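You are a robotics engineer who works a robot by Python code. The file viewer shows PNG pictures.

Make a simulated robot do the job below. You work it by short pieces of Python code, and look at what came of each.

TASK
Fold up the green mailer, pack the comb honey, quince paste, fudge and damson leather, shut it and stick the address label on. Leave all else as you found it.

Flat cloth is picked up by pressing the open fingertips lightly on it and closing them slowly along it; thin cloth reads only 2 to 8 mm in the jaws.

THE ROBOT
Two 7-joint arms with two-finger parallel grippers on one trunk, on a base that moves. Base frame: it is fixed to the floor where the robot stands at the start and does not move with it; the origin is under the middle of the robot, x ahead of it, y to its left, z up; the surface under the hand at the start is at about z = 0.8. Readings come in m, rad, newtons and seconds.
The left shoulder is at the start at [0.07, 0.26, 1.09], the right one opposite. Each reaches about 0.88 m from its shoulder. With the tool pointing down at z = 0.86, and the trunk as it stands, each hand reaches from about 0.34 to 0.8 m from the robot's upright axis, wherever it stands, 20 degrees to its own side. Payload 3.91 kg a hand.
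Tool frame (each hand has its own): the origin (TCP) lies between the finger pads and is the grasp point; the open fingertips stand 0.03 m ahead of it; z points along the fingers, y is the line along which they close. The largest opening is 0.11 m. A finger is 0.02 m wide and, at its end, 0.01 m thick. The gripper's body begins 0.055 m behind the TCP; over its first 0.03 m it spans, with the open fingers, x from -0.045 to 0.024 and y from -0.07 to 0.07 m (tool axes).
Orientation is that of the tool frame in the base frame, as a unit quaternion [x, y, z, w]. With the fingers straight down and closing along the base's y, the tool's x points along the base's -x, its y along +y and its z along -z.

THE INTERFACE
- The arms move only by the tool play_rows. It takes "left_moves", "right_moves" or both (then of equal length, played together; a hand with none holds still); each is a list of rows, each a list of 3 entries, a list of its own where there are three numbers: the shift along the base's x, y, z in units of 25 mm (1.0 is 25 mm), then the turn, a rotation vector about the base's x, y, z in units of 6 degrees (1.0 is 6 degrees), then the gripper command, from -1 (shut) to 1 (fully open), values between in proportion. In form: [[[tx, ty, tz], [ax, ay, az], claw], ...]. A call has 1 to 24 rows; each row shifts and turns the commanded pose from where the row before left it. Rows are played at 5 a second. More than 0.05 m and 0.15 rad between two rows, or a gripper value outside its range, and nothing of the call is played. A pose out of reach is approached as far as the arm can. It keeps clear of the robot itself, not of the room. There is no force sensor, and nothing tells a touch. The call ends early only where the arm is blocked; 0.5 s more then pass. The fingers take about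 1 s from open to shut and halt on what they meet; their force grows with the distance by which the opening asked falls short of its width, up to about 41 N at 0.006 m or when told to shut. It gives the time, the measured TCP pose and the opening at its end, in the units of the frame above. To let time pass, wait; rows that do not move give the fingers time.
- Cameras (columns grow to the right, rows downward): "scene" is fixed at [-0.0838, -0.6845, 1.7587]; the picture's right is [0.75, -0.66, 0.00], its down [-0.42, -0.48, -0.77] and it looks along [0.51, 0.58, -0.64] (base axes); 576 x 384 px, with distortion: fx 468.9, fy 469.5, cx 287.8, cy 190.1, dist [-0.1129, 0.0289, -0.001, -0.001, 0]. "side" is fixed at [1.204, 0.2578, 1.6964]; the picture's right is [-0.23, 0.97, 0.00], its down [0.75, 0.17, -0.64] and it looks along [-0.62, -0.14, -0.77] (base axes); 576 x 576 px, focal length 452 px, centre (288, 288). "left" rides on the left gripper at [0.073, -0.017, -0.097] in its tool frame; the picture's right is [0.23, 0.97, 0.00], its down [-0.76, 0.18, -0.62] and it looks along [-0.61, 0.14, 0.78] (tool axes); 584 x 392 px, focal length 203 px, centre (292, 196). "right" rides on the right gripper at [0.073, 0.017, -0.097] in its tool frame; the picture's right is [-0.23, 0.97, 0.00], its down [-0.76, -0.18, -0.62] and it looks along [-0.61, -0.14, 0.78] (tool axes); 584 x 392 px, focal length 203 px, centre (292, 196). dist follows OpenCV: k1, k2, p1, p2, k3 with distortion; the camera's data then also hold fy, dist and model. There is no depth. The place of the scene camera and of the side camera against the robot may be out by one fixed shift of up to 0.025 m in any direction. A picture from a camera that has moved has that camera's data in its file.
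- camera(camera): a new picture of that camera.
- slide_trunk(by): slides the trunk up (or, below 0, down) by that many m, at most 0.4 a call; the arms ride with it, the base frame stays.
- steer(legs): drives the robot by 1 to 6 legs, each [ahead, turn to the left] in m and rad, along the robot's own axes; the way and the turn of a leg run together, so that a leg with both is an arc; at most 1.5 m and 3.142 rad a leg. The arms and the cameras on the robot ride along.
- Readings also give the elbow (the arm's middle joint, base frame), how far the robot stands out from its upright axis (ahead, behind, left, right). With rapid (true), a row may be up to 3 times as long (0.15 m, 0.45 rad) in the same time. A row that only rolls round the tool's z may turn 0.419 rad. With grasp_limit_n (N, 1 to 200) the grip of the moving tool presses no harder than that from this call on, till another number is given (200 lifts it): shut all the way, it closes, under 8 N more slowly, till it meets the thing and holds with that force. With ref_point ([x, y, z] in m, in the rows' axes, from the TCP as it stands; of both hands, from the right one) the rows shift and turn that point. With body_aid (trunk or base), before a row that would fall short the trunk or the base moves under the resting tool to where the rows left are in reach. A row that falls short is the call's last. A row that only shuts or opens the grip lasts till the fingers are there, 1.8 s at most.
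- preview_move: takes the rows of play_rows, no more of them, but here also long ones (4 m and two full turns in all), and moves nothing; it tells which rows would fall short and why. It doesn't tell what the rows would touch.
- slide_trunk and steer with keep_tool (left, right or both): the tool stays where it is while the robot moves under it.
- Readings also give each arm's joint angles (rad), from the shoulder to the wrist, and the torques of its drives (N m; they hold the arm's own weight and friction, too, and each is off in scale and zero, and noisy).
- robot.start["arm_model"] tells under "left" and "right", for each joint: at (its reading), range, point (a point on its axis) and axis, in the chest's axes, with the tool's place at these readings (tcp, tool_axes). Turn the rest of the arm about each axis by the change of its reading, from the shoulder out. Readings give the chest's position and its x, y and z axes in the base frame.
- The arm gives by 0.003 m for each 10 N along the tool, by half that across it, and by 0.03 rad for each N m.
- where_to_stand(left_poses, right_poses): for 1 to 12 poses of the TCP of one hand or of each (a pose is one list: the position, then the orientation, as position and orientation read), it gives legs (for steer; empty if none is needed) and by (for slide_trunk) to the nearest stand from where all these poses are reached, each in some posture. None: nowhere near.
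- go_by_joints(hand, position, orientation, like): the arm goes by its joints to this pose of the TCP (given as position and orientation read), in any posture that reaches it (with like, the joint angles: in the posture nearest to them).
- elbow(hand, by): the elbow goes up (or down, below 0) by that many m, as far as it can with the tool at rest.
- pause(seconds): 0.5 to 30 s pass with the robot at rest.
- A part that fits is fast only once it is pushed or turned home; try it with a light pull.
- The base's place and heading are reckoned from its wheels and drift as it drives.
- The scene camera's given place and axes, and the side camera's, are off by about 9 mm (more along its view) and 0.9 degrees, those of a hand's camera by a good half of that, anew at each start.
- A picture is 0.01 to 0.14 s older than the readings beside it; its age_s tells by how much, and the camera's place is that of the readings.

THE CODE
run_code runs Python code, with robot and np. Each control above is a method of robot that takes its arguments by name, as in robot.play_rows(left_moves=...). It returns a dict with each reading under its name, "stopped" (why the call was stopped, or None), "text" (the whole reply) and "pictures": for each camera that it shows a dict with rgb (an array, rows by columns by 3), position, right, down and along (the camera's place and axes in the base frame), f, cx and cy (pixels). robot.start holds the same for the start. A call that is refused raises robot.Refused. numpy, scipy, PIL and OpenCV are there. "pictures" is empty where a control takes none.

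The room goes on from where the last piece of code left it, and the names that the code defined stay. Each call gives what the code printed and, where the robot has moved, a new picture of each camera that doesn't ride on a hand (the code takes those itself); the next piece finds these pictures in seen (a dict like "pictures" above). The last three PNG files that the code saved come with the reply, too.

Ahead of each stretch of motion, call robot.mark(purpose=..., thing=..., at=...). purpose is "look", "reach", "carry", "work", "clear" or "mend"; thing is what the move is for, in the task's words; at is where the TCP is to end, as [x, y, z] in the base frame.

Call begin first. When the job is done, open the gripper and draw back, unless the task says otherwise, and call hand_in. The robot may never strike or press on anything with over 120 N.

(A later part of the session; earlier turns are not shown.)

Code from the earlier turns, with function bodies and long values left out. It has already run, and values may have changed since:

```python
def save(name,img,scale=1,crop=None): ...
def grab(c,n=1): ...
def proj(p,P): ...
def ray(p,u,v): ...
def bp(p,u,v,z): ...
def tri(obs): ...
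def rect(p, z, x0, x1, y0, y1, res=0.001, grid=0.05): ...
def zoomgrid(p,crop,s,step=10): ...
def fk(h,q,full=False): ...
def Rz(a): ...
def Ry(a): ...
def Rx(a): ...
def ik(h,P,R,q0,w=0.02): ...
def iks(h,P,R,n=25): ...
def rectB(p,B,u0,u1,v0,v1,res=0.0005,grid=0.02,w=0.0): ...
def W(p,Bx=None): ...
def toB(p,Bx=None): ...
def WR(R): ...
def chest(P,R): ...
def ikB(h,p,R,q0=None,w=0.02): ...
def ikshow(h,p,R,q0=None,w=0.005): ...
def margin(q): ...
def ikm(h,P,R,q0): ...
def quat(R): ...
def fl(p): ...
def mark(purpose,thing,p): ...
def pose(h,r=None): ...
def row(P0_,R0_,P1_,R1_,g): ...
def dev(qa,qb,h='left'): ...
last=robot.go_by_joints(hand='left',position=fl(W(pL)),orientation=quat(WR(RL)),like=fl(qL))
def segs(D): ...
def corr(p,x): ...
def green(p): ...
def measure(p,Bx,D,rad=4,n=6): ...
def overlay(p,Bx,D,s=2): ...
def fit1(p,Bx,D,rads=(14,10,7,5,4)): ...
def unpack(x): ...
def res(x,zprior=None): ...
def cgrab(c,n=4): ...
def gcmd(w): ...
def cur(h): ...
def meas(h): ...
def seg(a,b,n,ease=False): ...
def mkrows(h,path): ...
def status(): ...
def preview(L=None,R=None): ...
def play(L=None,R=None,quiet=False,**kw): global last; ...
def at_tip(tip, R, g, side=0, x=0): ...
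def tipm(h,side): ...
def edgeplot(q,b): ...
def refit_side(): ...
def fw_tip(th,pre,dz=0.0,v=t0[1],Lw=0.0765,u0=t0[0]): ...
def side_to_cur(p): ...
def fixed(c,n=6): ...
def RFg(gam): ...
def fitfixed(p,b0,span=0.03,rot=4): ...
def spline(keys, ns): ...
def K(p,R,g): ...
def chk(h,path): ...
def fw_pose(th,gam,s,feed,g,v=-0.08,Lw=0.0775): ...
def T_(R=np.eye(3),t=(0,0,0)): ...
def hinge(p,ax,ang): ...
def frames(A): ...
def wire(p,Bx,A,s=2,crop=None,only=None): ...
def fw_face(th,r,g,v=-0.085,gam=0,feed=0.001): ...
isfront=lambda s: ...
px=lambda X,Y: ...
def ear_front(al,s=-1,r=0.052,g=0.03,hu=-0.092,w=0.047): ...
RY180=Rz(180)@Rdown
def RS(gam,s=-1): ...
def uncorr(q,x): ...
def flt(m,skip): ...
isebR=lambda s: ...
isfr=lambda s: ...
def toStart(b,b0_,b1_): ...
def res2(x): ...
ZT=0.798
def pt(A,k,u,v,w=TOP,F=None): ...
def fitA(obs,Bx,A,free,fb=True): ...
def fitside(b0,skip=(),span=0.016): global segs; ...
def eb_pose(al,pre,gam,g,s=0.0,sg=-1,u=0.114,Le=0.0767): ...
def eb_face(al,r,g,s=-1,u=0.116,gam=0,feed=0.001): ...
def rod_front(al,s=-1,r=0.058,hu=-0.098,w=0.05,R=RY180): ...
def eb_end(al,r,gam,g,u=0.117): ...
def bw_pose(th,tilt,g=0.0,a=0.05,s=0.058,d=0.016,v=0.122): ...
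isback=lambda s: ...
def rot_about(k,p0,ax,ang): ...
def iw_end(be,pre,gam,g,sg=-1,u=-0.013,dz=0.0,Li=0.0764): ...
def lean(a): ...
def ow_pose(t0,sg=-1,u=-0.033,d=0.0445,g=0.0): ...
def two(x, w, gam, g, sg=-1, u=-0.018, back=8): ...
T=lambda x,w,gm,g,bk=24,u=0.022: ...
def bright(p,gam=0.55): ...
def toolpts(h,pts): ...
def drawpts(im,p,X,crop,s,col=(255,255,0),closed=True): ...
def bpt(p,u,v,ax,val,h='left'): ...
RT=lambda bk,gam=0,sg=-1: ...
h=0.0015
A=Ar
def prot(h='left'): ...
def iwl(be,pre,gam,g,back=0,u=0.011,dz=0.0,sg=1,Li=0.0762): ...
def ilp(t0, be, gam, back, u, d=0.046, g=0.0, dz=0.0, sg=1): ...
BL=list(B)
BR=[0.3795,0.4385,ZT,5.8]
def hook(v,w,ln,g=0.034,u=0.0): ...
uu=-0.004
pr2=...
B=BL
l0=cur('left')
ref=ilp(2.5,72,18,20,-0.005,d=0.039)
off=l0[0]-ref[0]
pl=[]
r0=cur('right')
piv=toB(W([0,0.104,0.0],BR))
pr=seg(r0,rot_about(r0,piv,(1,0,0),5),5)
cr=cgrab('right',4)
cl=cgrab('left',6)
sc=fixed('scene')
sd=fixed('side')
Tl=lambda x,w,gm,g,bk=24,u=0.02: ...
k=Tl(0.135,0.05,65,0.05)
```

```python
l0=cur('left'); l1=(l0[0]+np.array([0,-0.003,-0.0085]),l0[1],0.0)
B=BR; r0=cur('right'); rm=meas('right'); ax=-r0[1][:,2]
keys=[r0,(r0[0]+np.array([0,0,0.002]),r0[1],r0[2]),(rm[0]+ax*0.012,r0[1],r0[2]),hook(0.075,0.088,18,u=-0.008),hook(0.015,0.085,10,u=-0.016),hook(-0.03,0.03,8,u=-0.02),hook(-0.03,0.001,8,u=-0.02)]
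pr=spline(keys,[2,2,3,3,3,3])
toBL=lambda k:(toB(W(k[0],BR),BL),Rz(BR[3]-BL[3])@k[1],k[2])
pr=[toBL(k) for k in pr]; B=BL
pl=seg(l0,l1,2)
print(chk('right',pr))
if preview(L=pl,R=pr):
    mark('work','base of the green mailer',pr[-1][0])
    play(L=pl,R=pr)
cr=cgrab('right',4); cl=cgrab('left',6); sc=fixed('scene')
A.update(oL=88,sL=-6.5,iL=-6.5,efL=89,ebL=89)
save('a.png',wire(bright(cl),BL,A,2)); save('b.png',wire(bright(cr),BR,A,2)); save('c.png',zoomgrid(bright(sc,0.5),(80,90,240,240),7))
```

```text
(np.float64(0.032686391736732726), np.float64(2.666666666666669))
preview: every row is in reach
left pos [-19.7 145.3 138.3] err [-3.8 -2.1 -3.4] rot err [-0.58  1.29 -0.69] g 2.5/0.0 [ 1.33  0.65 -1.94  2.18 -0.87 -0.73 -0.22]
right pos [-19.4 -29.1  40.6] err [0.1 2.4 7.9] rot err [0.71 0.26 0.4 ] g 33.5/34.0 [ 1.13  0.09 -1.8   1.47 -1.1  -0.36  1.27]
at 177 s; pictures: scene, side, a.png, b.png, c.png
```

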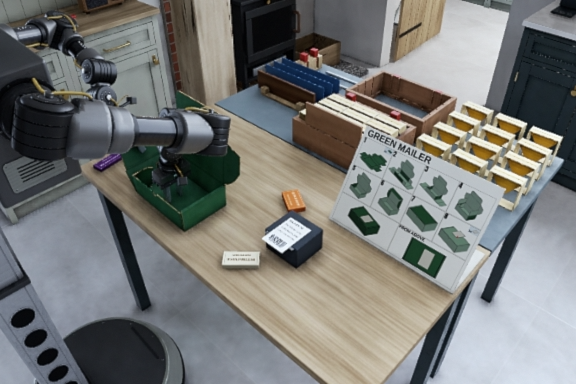

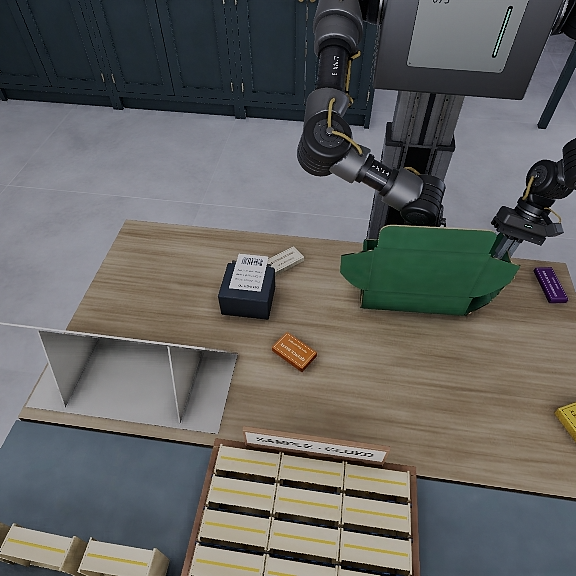

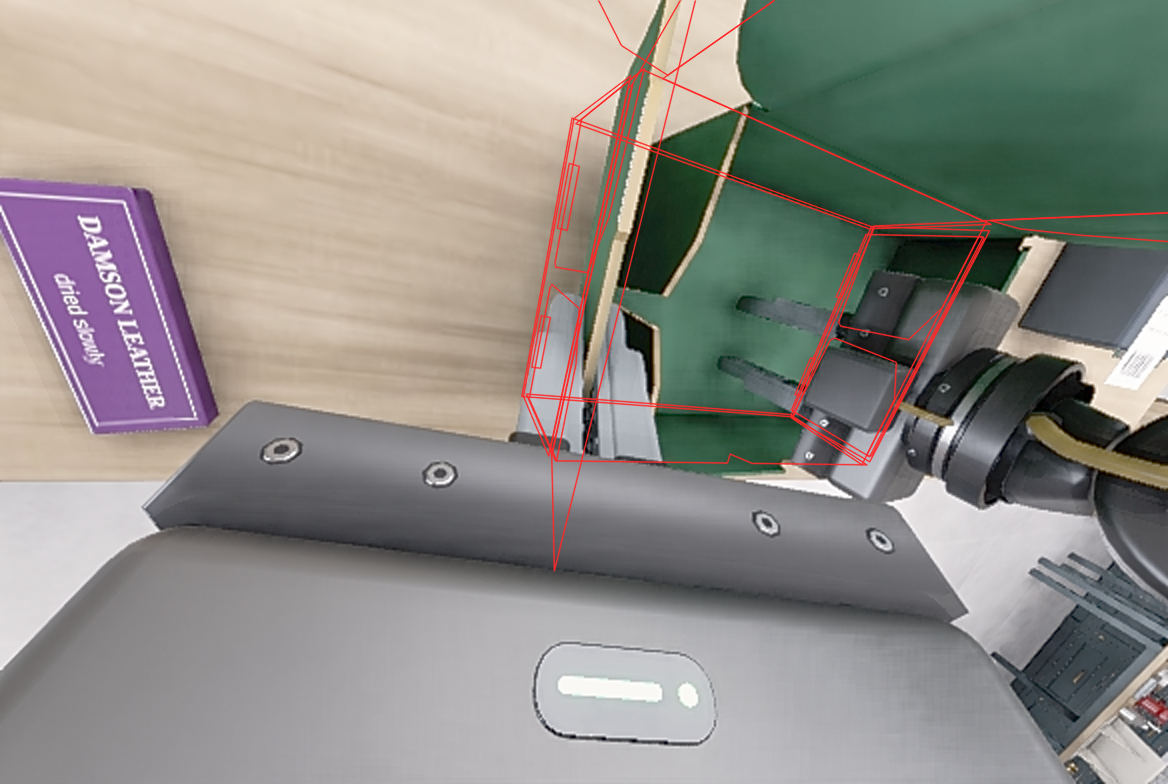

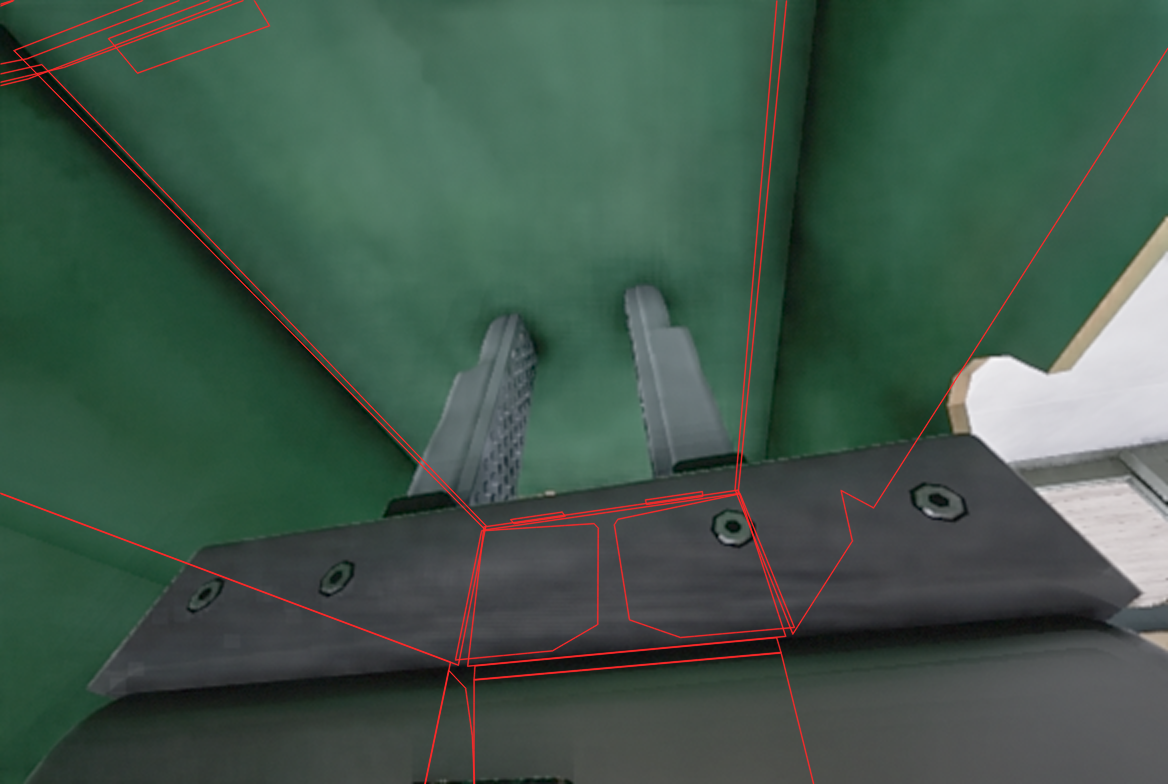

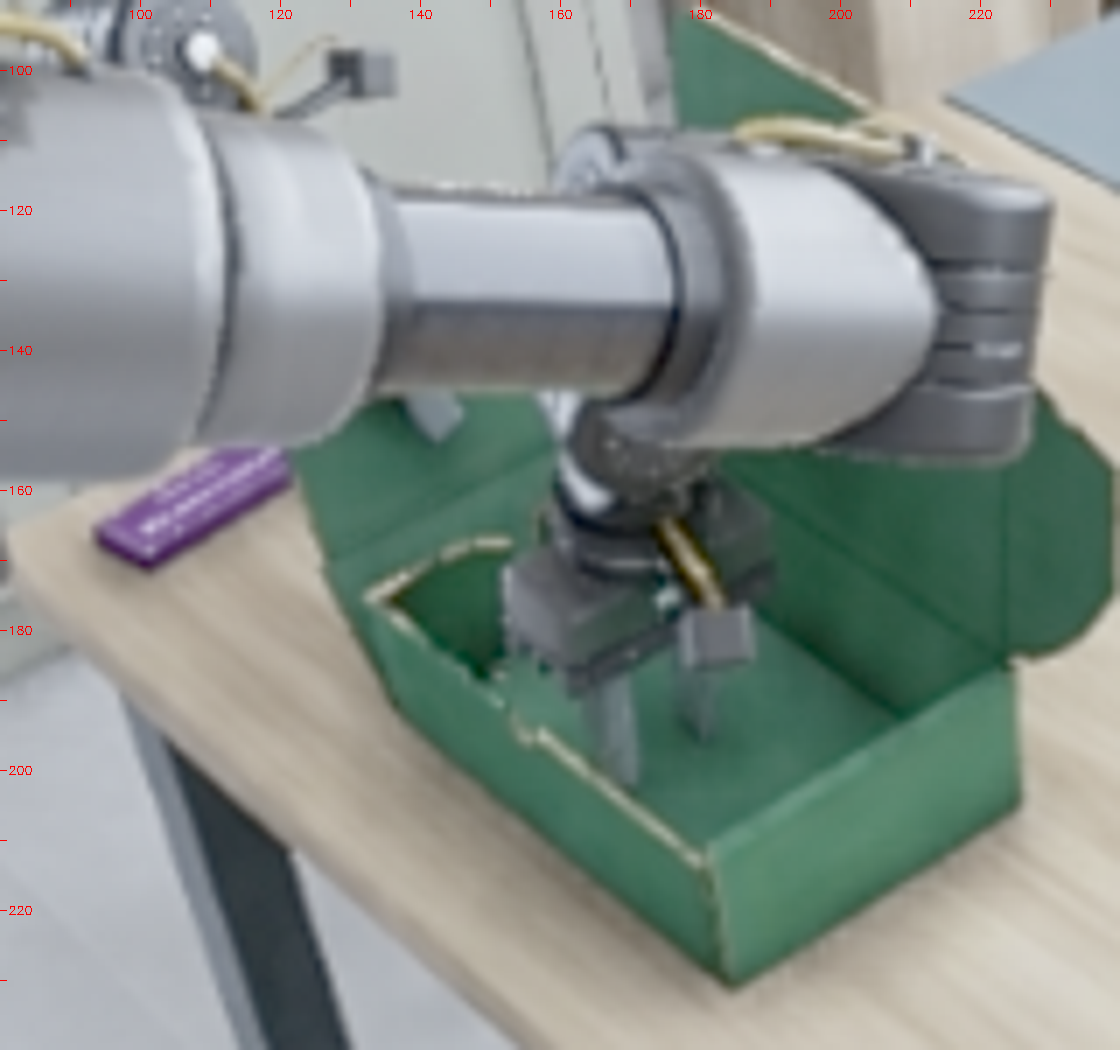

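```python
sd=fixed('side',8); sc=fixed('scene',8)
save('a.png',zoomgrid(bright(cl,0.5),(290,20,420,230),5))
save('b.png',zoomgrid(bright(sd,0.6),(330,210,530,330),6))
save('c.png',zoomgrid(bright(cl,0.5),(400,90,560,250),6))
```

```text
at 177 s; pictures: a.png, b.png, c.png
```

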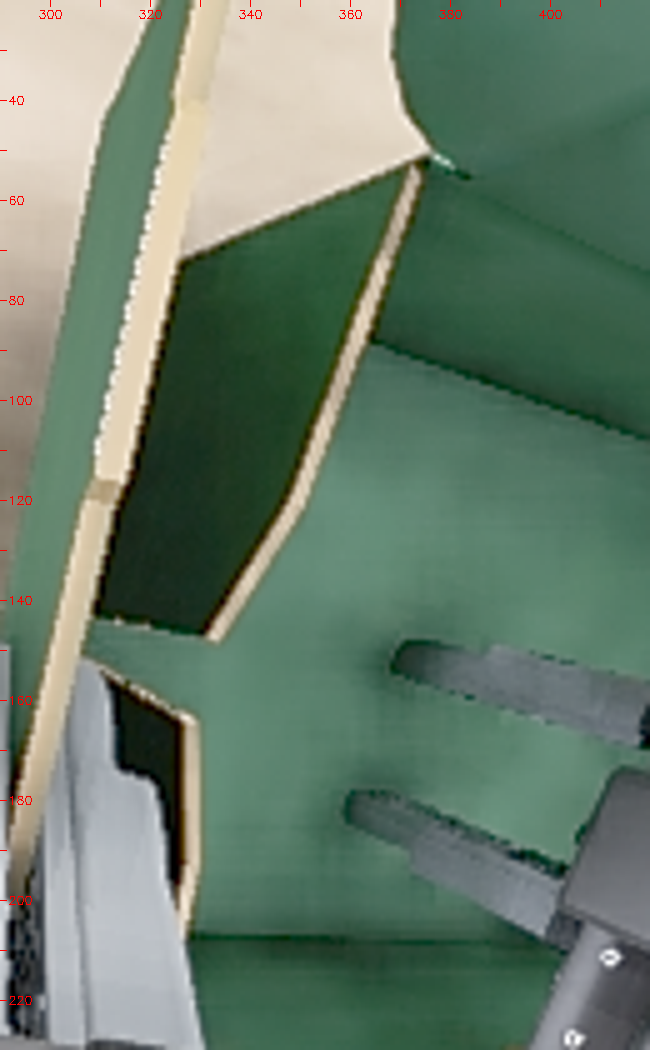

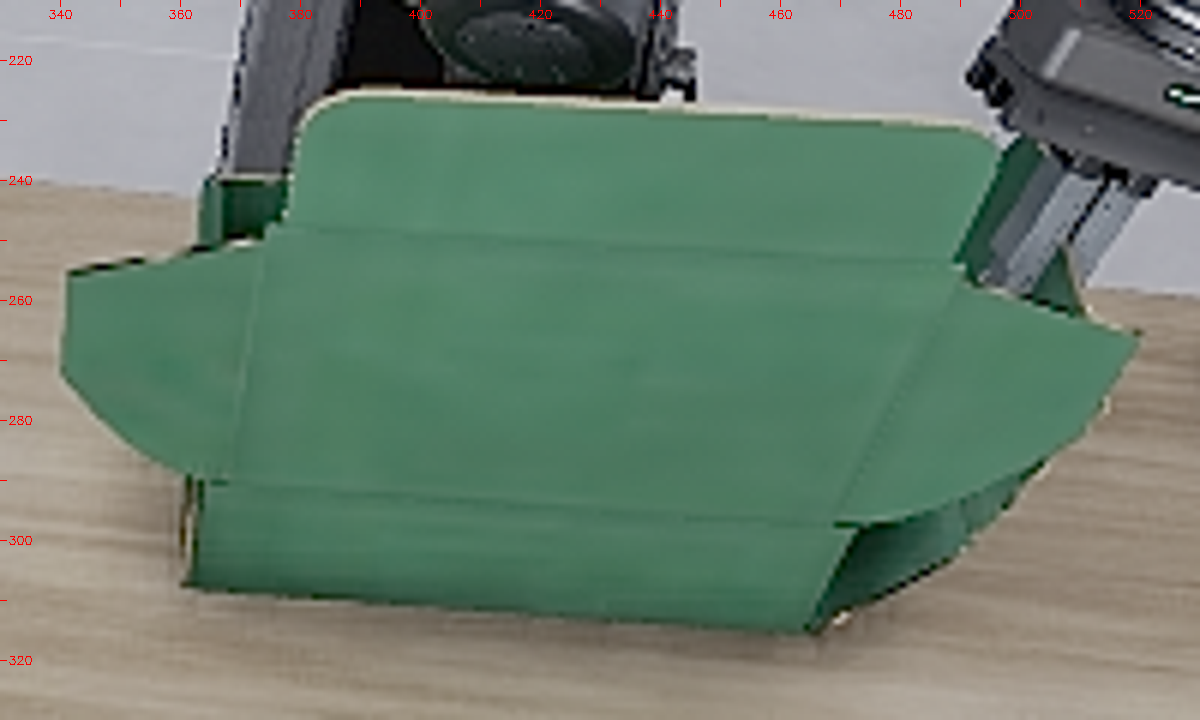

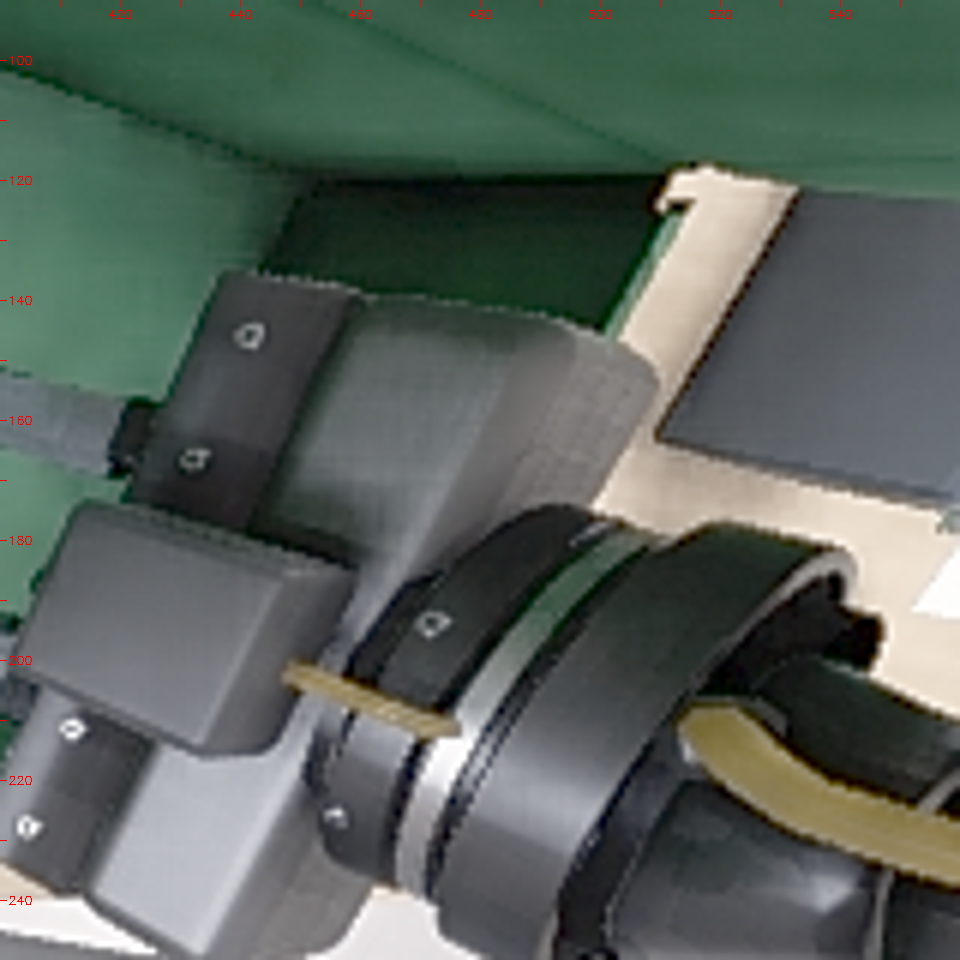

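```python
B0=[BL[0]+0.003,BL[1]-0.05,ZT,BL[3]]
obl=[(cl,'b',157.5,122,375.5,51,0.0015),(cl,'ebL',140,198.6,333,147.5,h),(cl,'ebL',151.6,175,349,121,h),(cl,'efL',-140,198.6,328,164,h),(cl,'efL',-151.6,175,328.5,193,h),(cl,'base',79.5,-116,452,120,0.003),(cl,'b',157.5,-122,511,119,0.003),(cl,'b',157.5,113,383,55,0.003)]
Bl,Al=fitA(obl,B0,A,['b','ebL','f','efL'])
obs_=[(sd,'base',82.5,-126,360.5,307.5,0.0),(sd,'base',82.5,125,465.5,315.5,0.0),(sd,'b',157.5,122,472.5,298,0.0),(sd,'b',157.5,-122,363.5,290,0.0)]
Bs,As=fitA(obs_,B0,A,['b'])
Al.update(oL=52,sL=11,iL=12)
save('a.png',wire(bright(cl),Bl,Al,2)); save('b.png',wire(bright(cr),Bl,Al,2))
```

```text
[0.3844 0.3872 0.798  5.52  ] {'b': 85.3, 'ebL': 86.8, 'f': 82.4, 'efL': 85.4} [-2.5  1.6  1.9 -4.6  0.2 -2.8  0.7  1.6 -1.1 -1.6  0.5  0.9  4.8  1.7 -2.4  3.3]
[0.3694 0.3916 0.798  7.8556] {'b': 85.2} [-0.1  0.1 -2.3  0.4 -0.3  0.2  2.5 -0.1]
at 177 s; pictures: a.png, b.png
```

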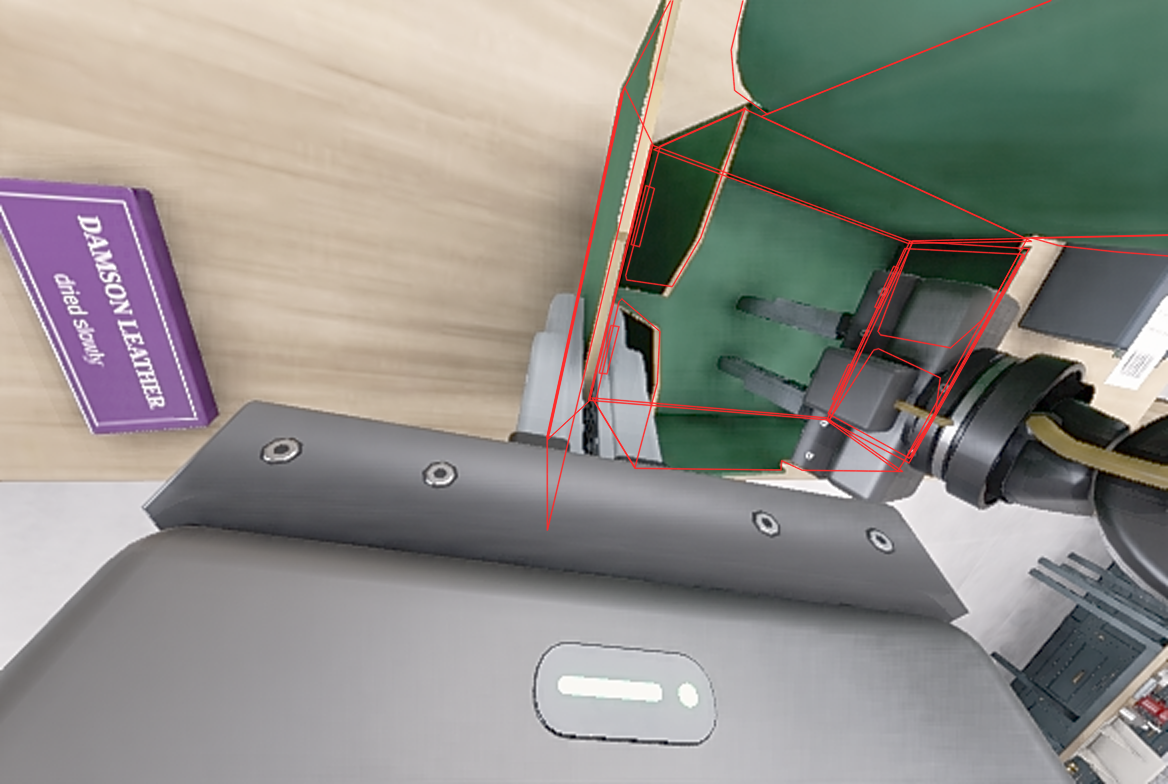

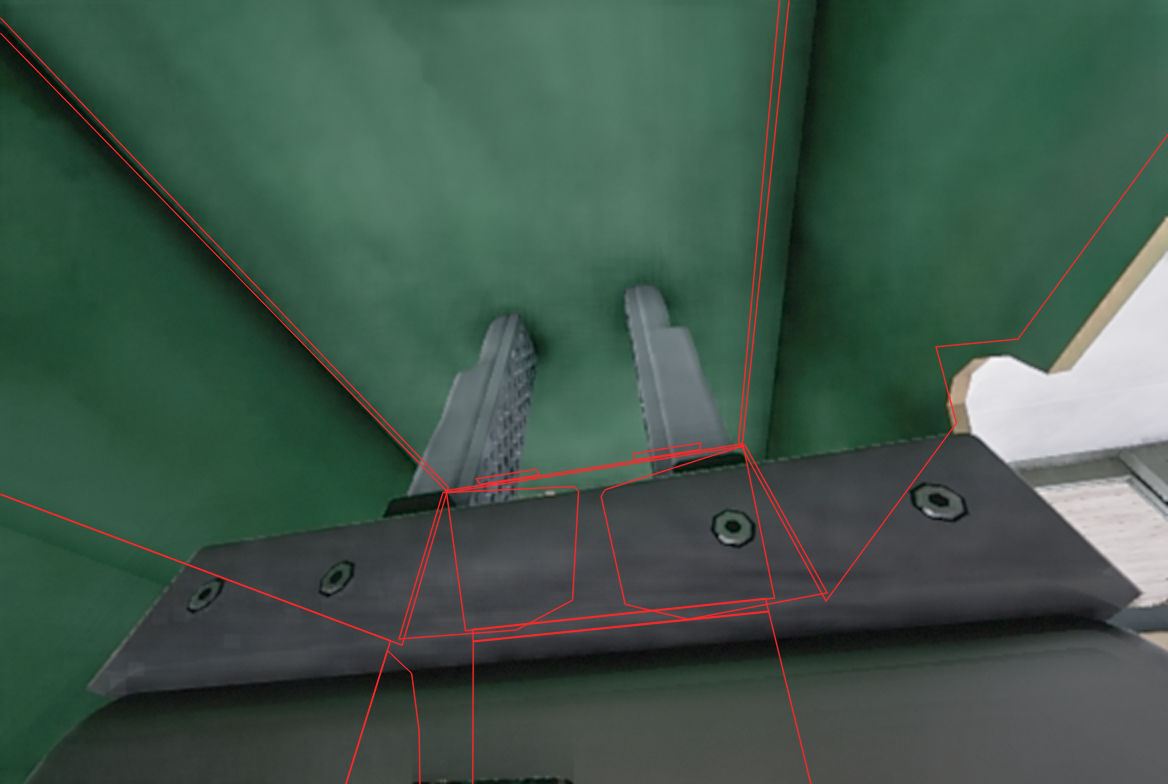

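```python
B=[0.382,0.389,ZT,6.0]
l0=cur('left'); print(np.round(tipm('left',0),4), np.round(tipm('right',0),4))
t0=tipm('left',0)
keys=[l0,at_tip(t0+[0,0.002,0],l0[1],0.02),at_tip([0.0,0.222,0.108],RT(21,28,1),0.035),at_tip([0.005,0.262,0.135],RT(22,42,1),0.04),Tl(0.158,0.10,58,0.05,u=0.015),Tl(0.14,0.052,65,0.05)]
pl=spline(keys,[2,3,3,3,4])
r0=cur('right')
rk=[r0,(r0[0]+np.array([0,-0.004,0.016]),r0[1],r0[2]),hook(-0.033,0.016,8,u=-0.02),hook(-0.035,0.001,8,u=-0.02)]
pr=[r0]*8+spline(rk,[2,2,3])
print(chk('left',pl),len(pl),len(pr))
if preview(L=pl,R=pr):
    mark('reach','left side wall of the green mailer',pl[-1][0])
    play(L=pl,R=pr)
cr=cgrab('right',4); cl=cgrab('left',6); sc=fixed('scene'); sd=fixed('side')
A.update(oL=37,sL=8,iL=9,efL=83,ebL=83,b=85.5,f=85)
save('a.png',wire(bright(cl),B,A,2)); save('b.png',wire(bright(cr),B,A,2)); save('c.png',wire(bright(sc,0.5),B,A,7,(80,90,240,240)))
```

```text
[-0.0071  0.1836  0.1091] [-0.0175  0.0224  0.009 ]
(np.float64(0.020517426292503527), np.float64(5.374569456730136)) 15 15
preview: every row is in reach
left pos [  2.9 281.7  85.5] err [-4.1  0.8 -1.5] rot err [-0.23 -0.61 -0.86] g 50.2/50.0 [ 0.78  1.04 -1.82  1.68  0.28  0.34 -0.9 ]
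right pos [-20.9 -36.8  35.9] err [-0.9  2.6  3.2] rot err [ 0.38  0.31 -0.29] g 33.9/34.0 [ 1.12  0.24 -1.8   1.58 -1.08 -0.39  1.23]
at 180 s; pictures: scene, side, a.png, b.png, c.png
```

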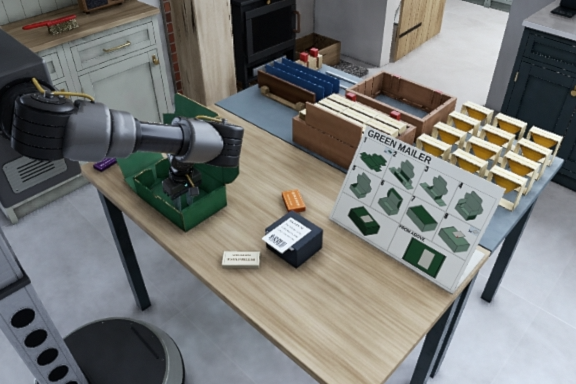

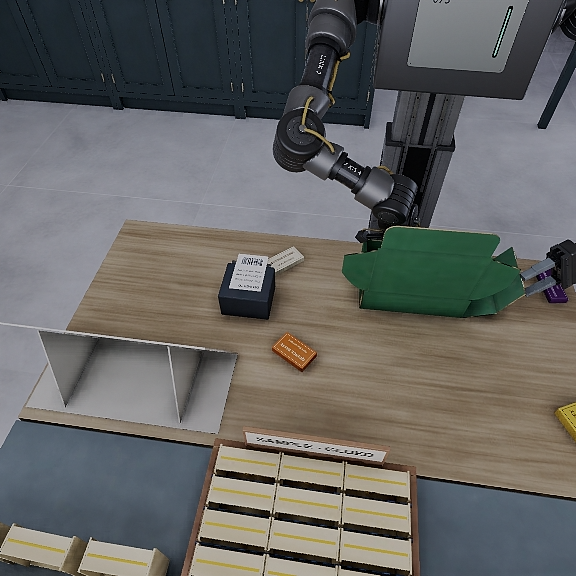

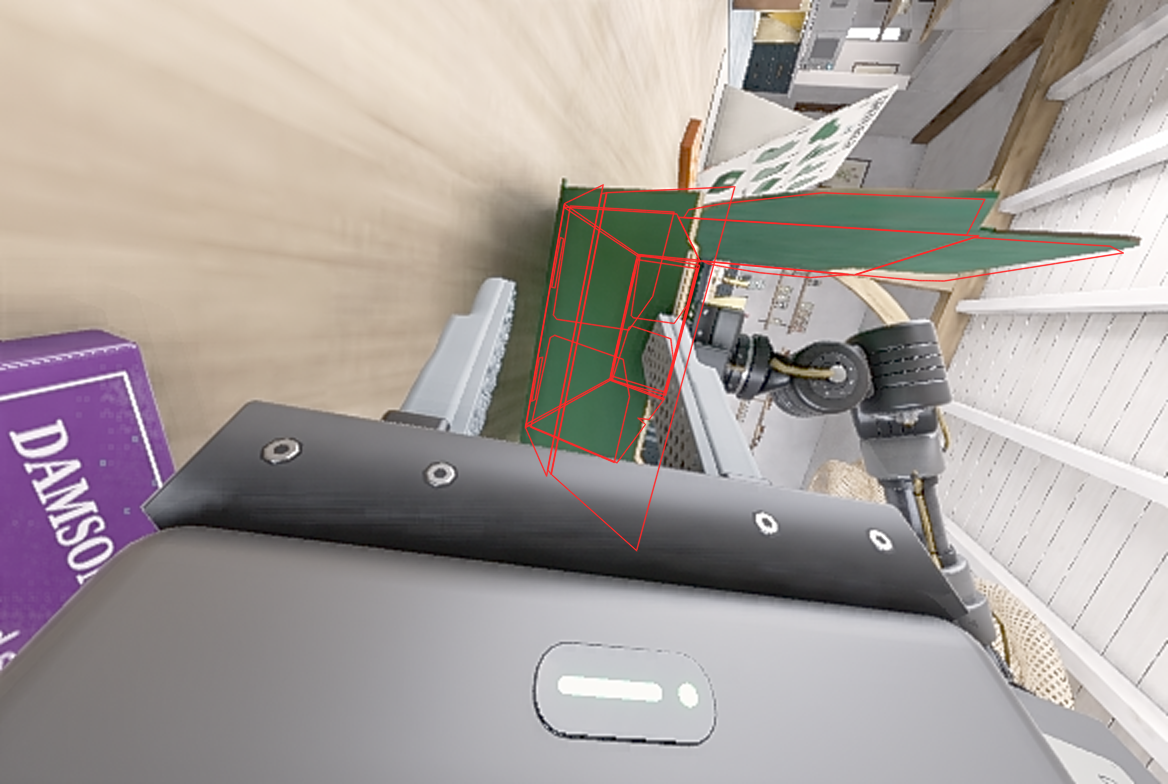

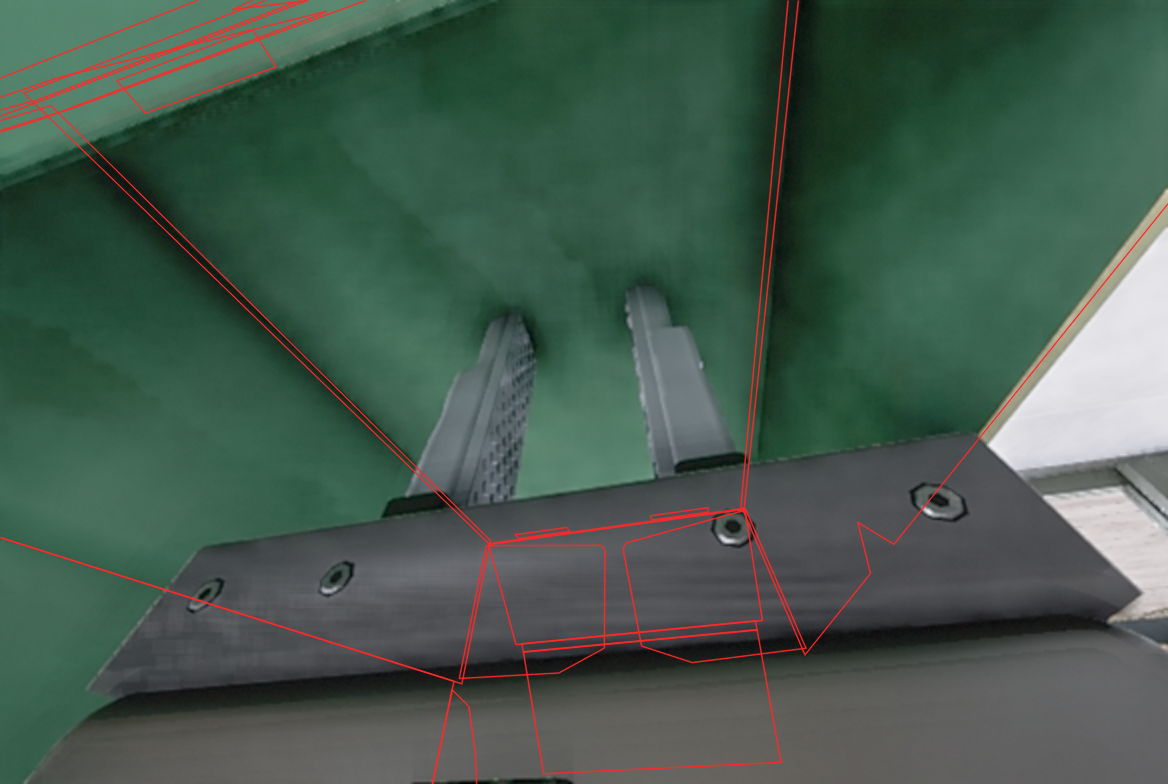

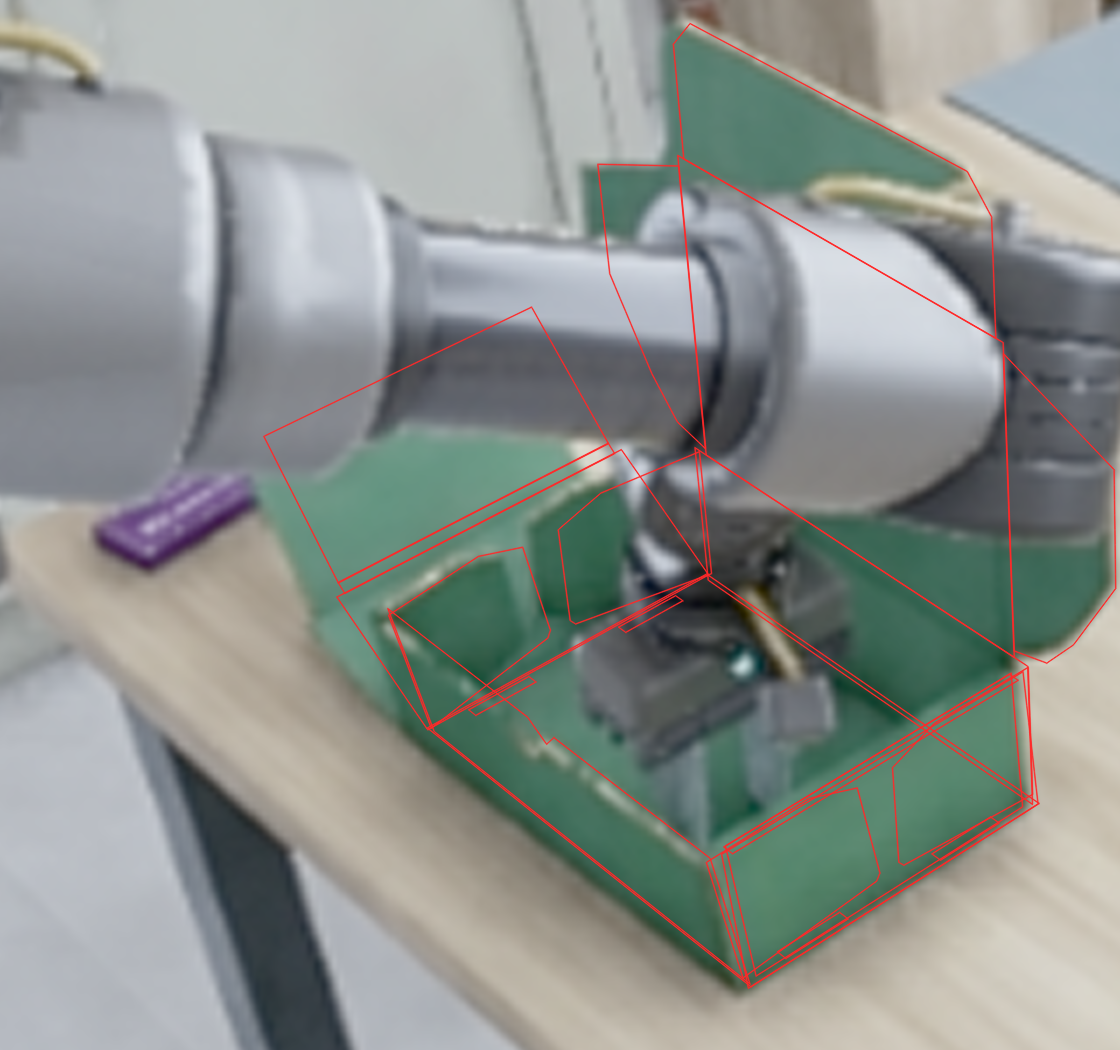

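```python
sc=fixed('scene',12); sd=fixed('side',8); cl=cgrab('left',6)
save('a.png',zoomgrid(bright(sc,0.5),(105,140,185,205),14))
save('b.png',zoomgrid(bright(sd,0.6),(440,225,576,330),8))
save('c.png',zoomgrid(bright(cl,0.5),(250,70,390,240),6))
```

```text
at 180 s; pictures: a.png, b.png, c.png
```

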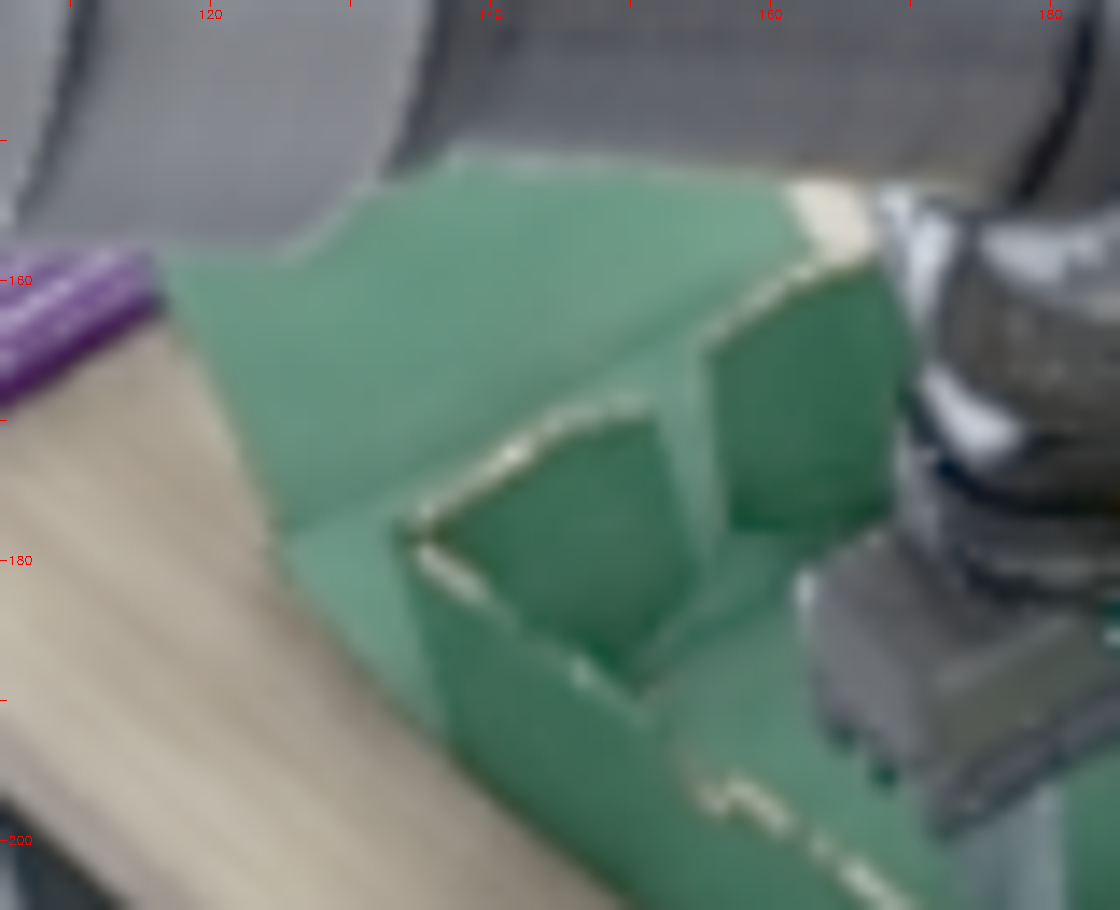

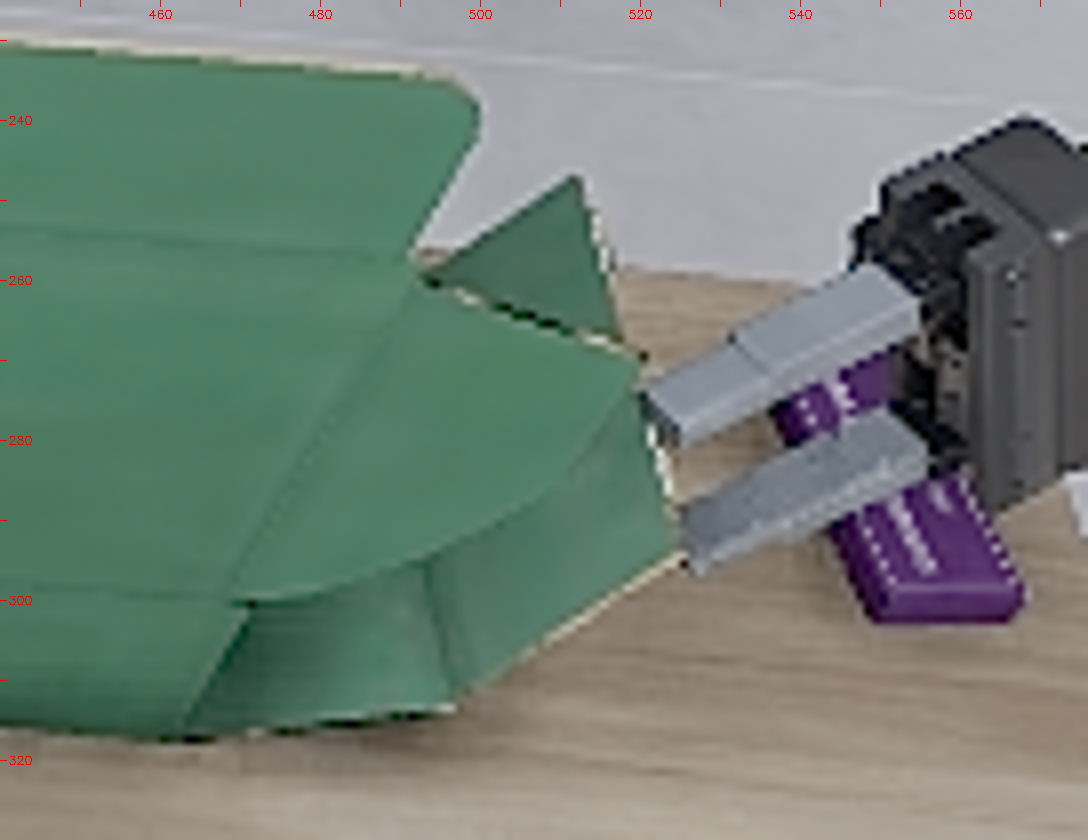

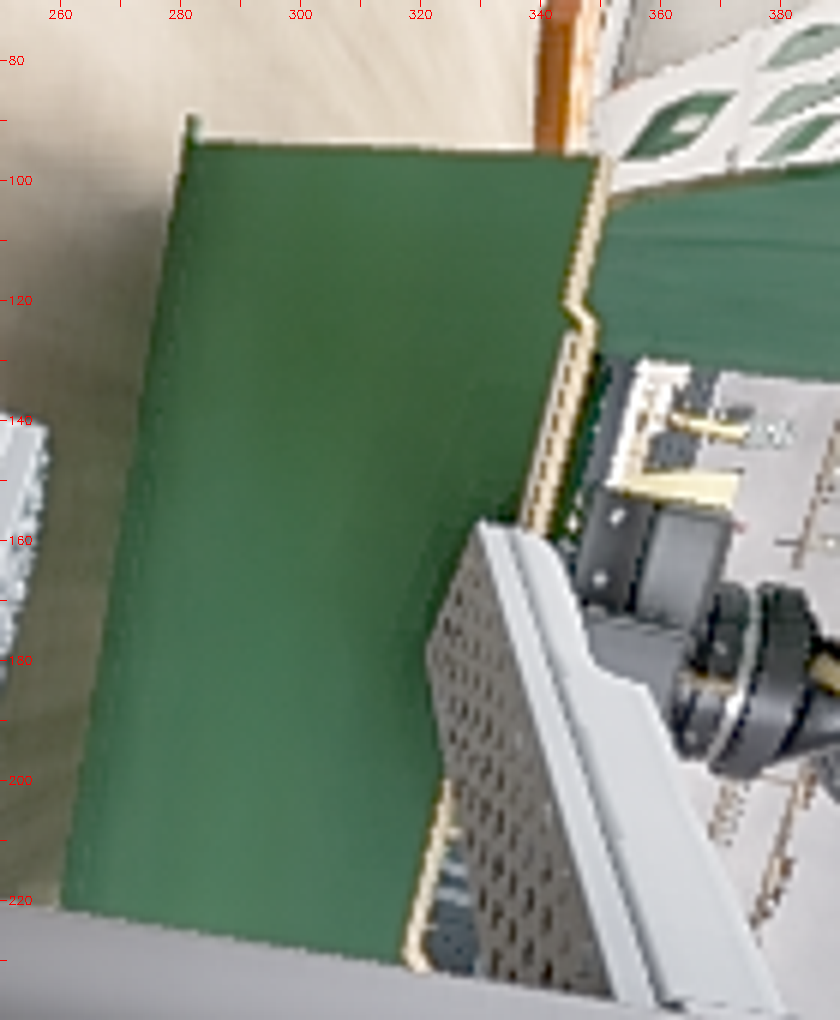

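```python
obs_=[(cl,'oL',81.5,201.5,282,89.5,0.0015),(cl,'iL',75,283.4,350,96,0.0015),(sd,'iL',75,283.4,525.5,294,0.0015),(sd,'iL',-75,283.4,512.5,247,0.002),(sd,'oL',81.5,201.5,497,313.5,0.0015),(sd,'base',82.5,124,463,317.5,0.001),(sd,'b',157.5,122,471.5,301,0.0)]
A['sL']=11
Bs,As=fitA(obs_,B,A,['oL','iL','b'])
obs2=[(sc,'f',-157.6,122,134.5,178,h),(sc,'efL',-140,198.6,151.5,169,h),(sc,'efL',-88,198.6,154.7,181,h),(sc,'ebL',140,198.6,155,164.5,h),(sc,'ebL',88,198.6,157,177.5,h),(sc,'oL',-81.5,201.5,124.7,179,h),(sc,'base',-82,124,137,193.5,h)]
B2,A2=fitA(obs2,B,As,['oL','efL','ebL'])
print('free edge',np.round(toB(W(pt(As,'iL',0,283.4,h),Bs)),4),'upper tip',np.round(tipm('left',1),4),'lower',np.round(tipm('left',-1),4))
```

```text
[0.3801 0.3919 0.798  6.7246] {'oL': 24.4, 'iL': 27.1, 'b': 88.4} [-0.4  1.3  0.7  0.5  0.4  1.4  0.5  1.1 -0.   1.1 -0.5  2.4  0.1 -0. ]
[0.3755 0.3931 0.798  6.4664] {'oL': 21.7, 'efL': 82.0, 'ebL': 71.0} [-2.1 -0.3 -0.  -0.7  0.8 -0.9 -0.5  0.3 -0.  -0.1  0.3 -0.   1.6  1.6]
free edge [-0.0045  0.2377  0.1039] upper tip [0.0152 0.2445 0.0962] lower [0.016  0.2655 0.0506]
at 180 s; pictures: none, as the robot has not moved
```

```python
B=[0.381,0.3915,ZT,6.3]; A.update(oL=24,sL=19,iL=19,efL=74,ebL=72,b=86,f=85.5)
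r0=cur('right')
keys=[r0,hook(-0.03,0.05,8,u=-0.02),at_tip([-0.02,0.03,0.11],Rx(4)@Ry(-14)@Rz(-52)@RY180,0.04),at_tip([-0.025,0.125,0.11],Ry(-31)@Rz(-8)@RY180,0.045),at_tip([-0.022,0.1415,0.09],RT(35),0.045)]
pr=spline(keys,[3,5,6,2]); fin=at_tip([0.014,0.1415,0.038],RT(35),0.045)
print(chk('right',pr))
if preview(R=pr+[fin]):
    mark('mend','left ears of the green mailer',pr[-1][0])
    play(R=pr)
cr=cgrab('right',4); cl=cgrab('left',6)
save('a.png',wire(bright(cl),B,A,2)); save('b.png',wire(bright(cr),B,A,2)); save('c.png',zoomgrid(bright(cr,0.6),(200,40,380,250),5))
```

```text
(np.float64(0.020112600566440934), np.float64(8.2103176982503))
preview: right hand would fall short: row 14, 15, 16, 17 (row 14: joint 2, 5 at its end (1 is at the shoulder); short by 0.01 m and 0.105 rad; another posture of the arm reaches the last pose; with body_aid the robot looks for a place from which the rows are in reach)
at 180 s; pictures: scene, side, a.png, b.png, c.png
```

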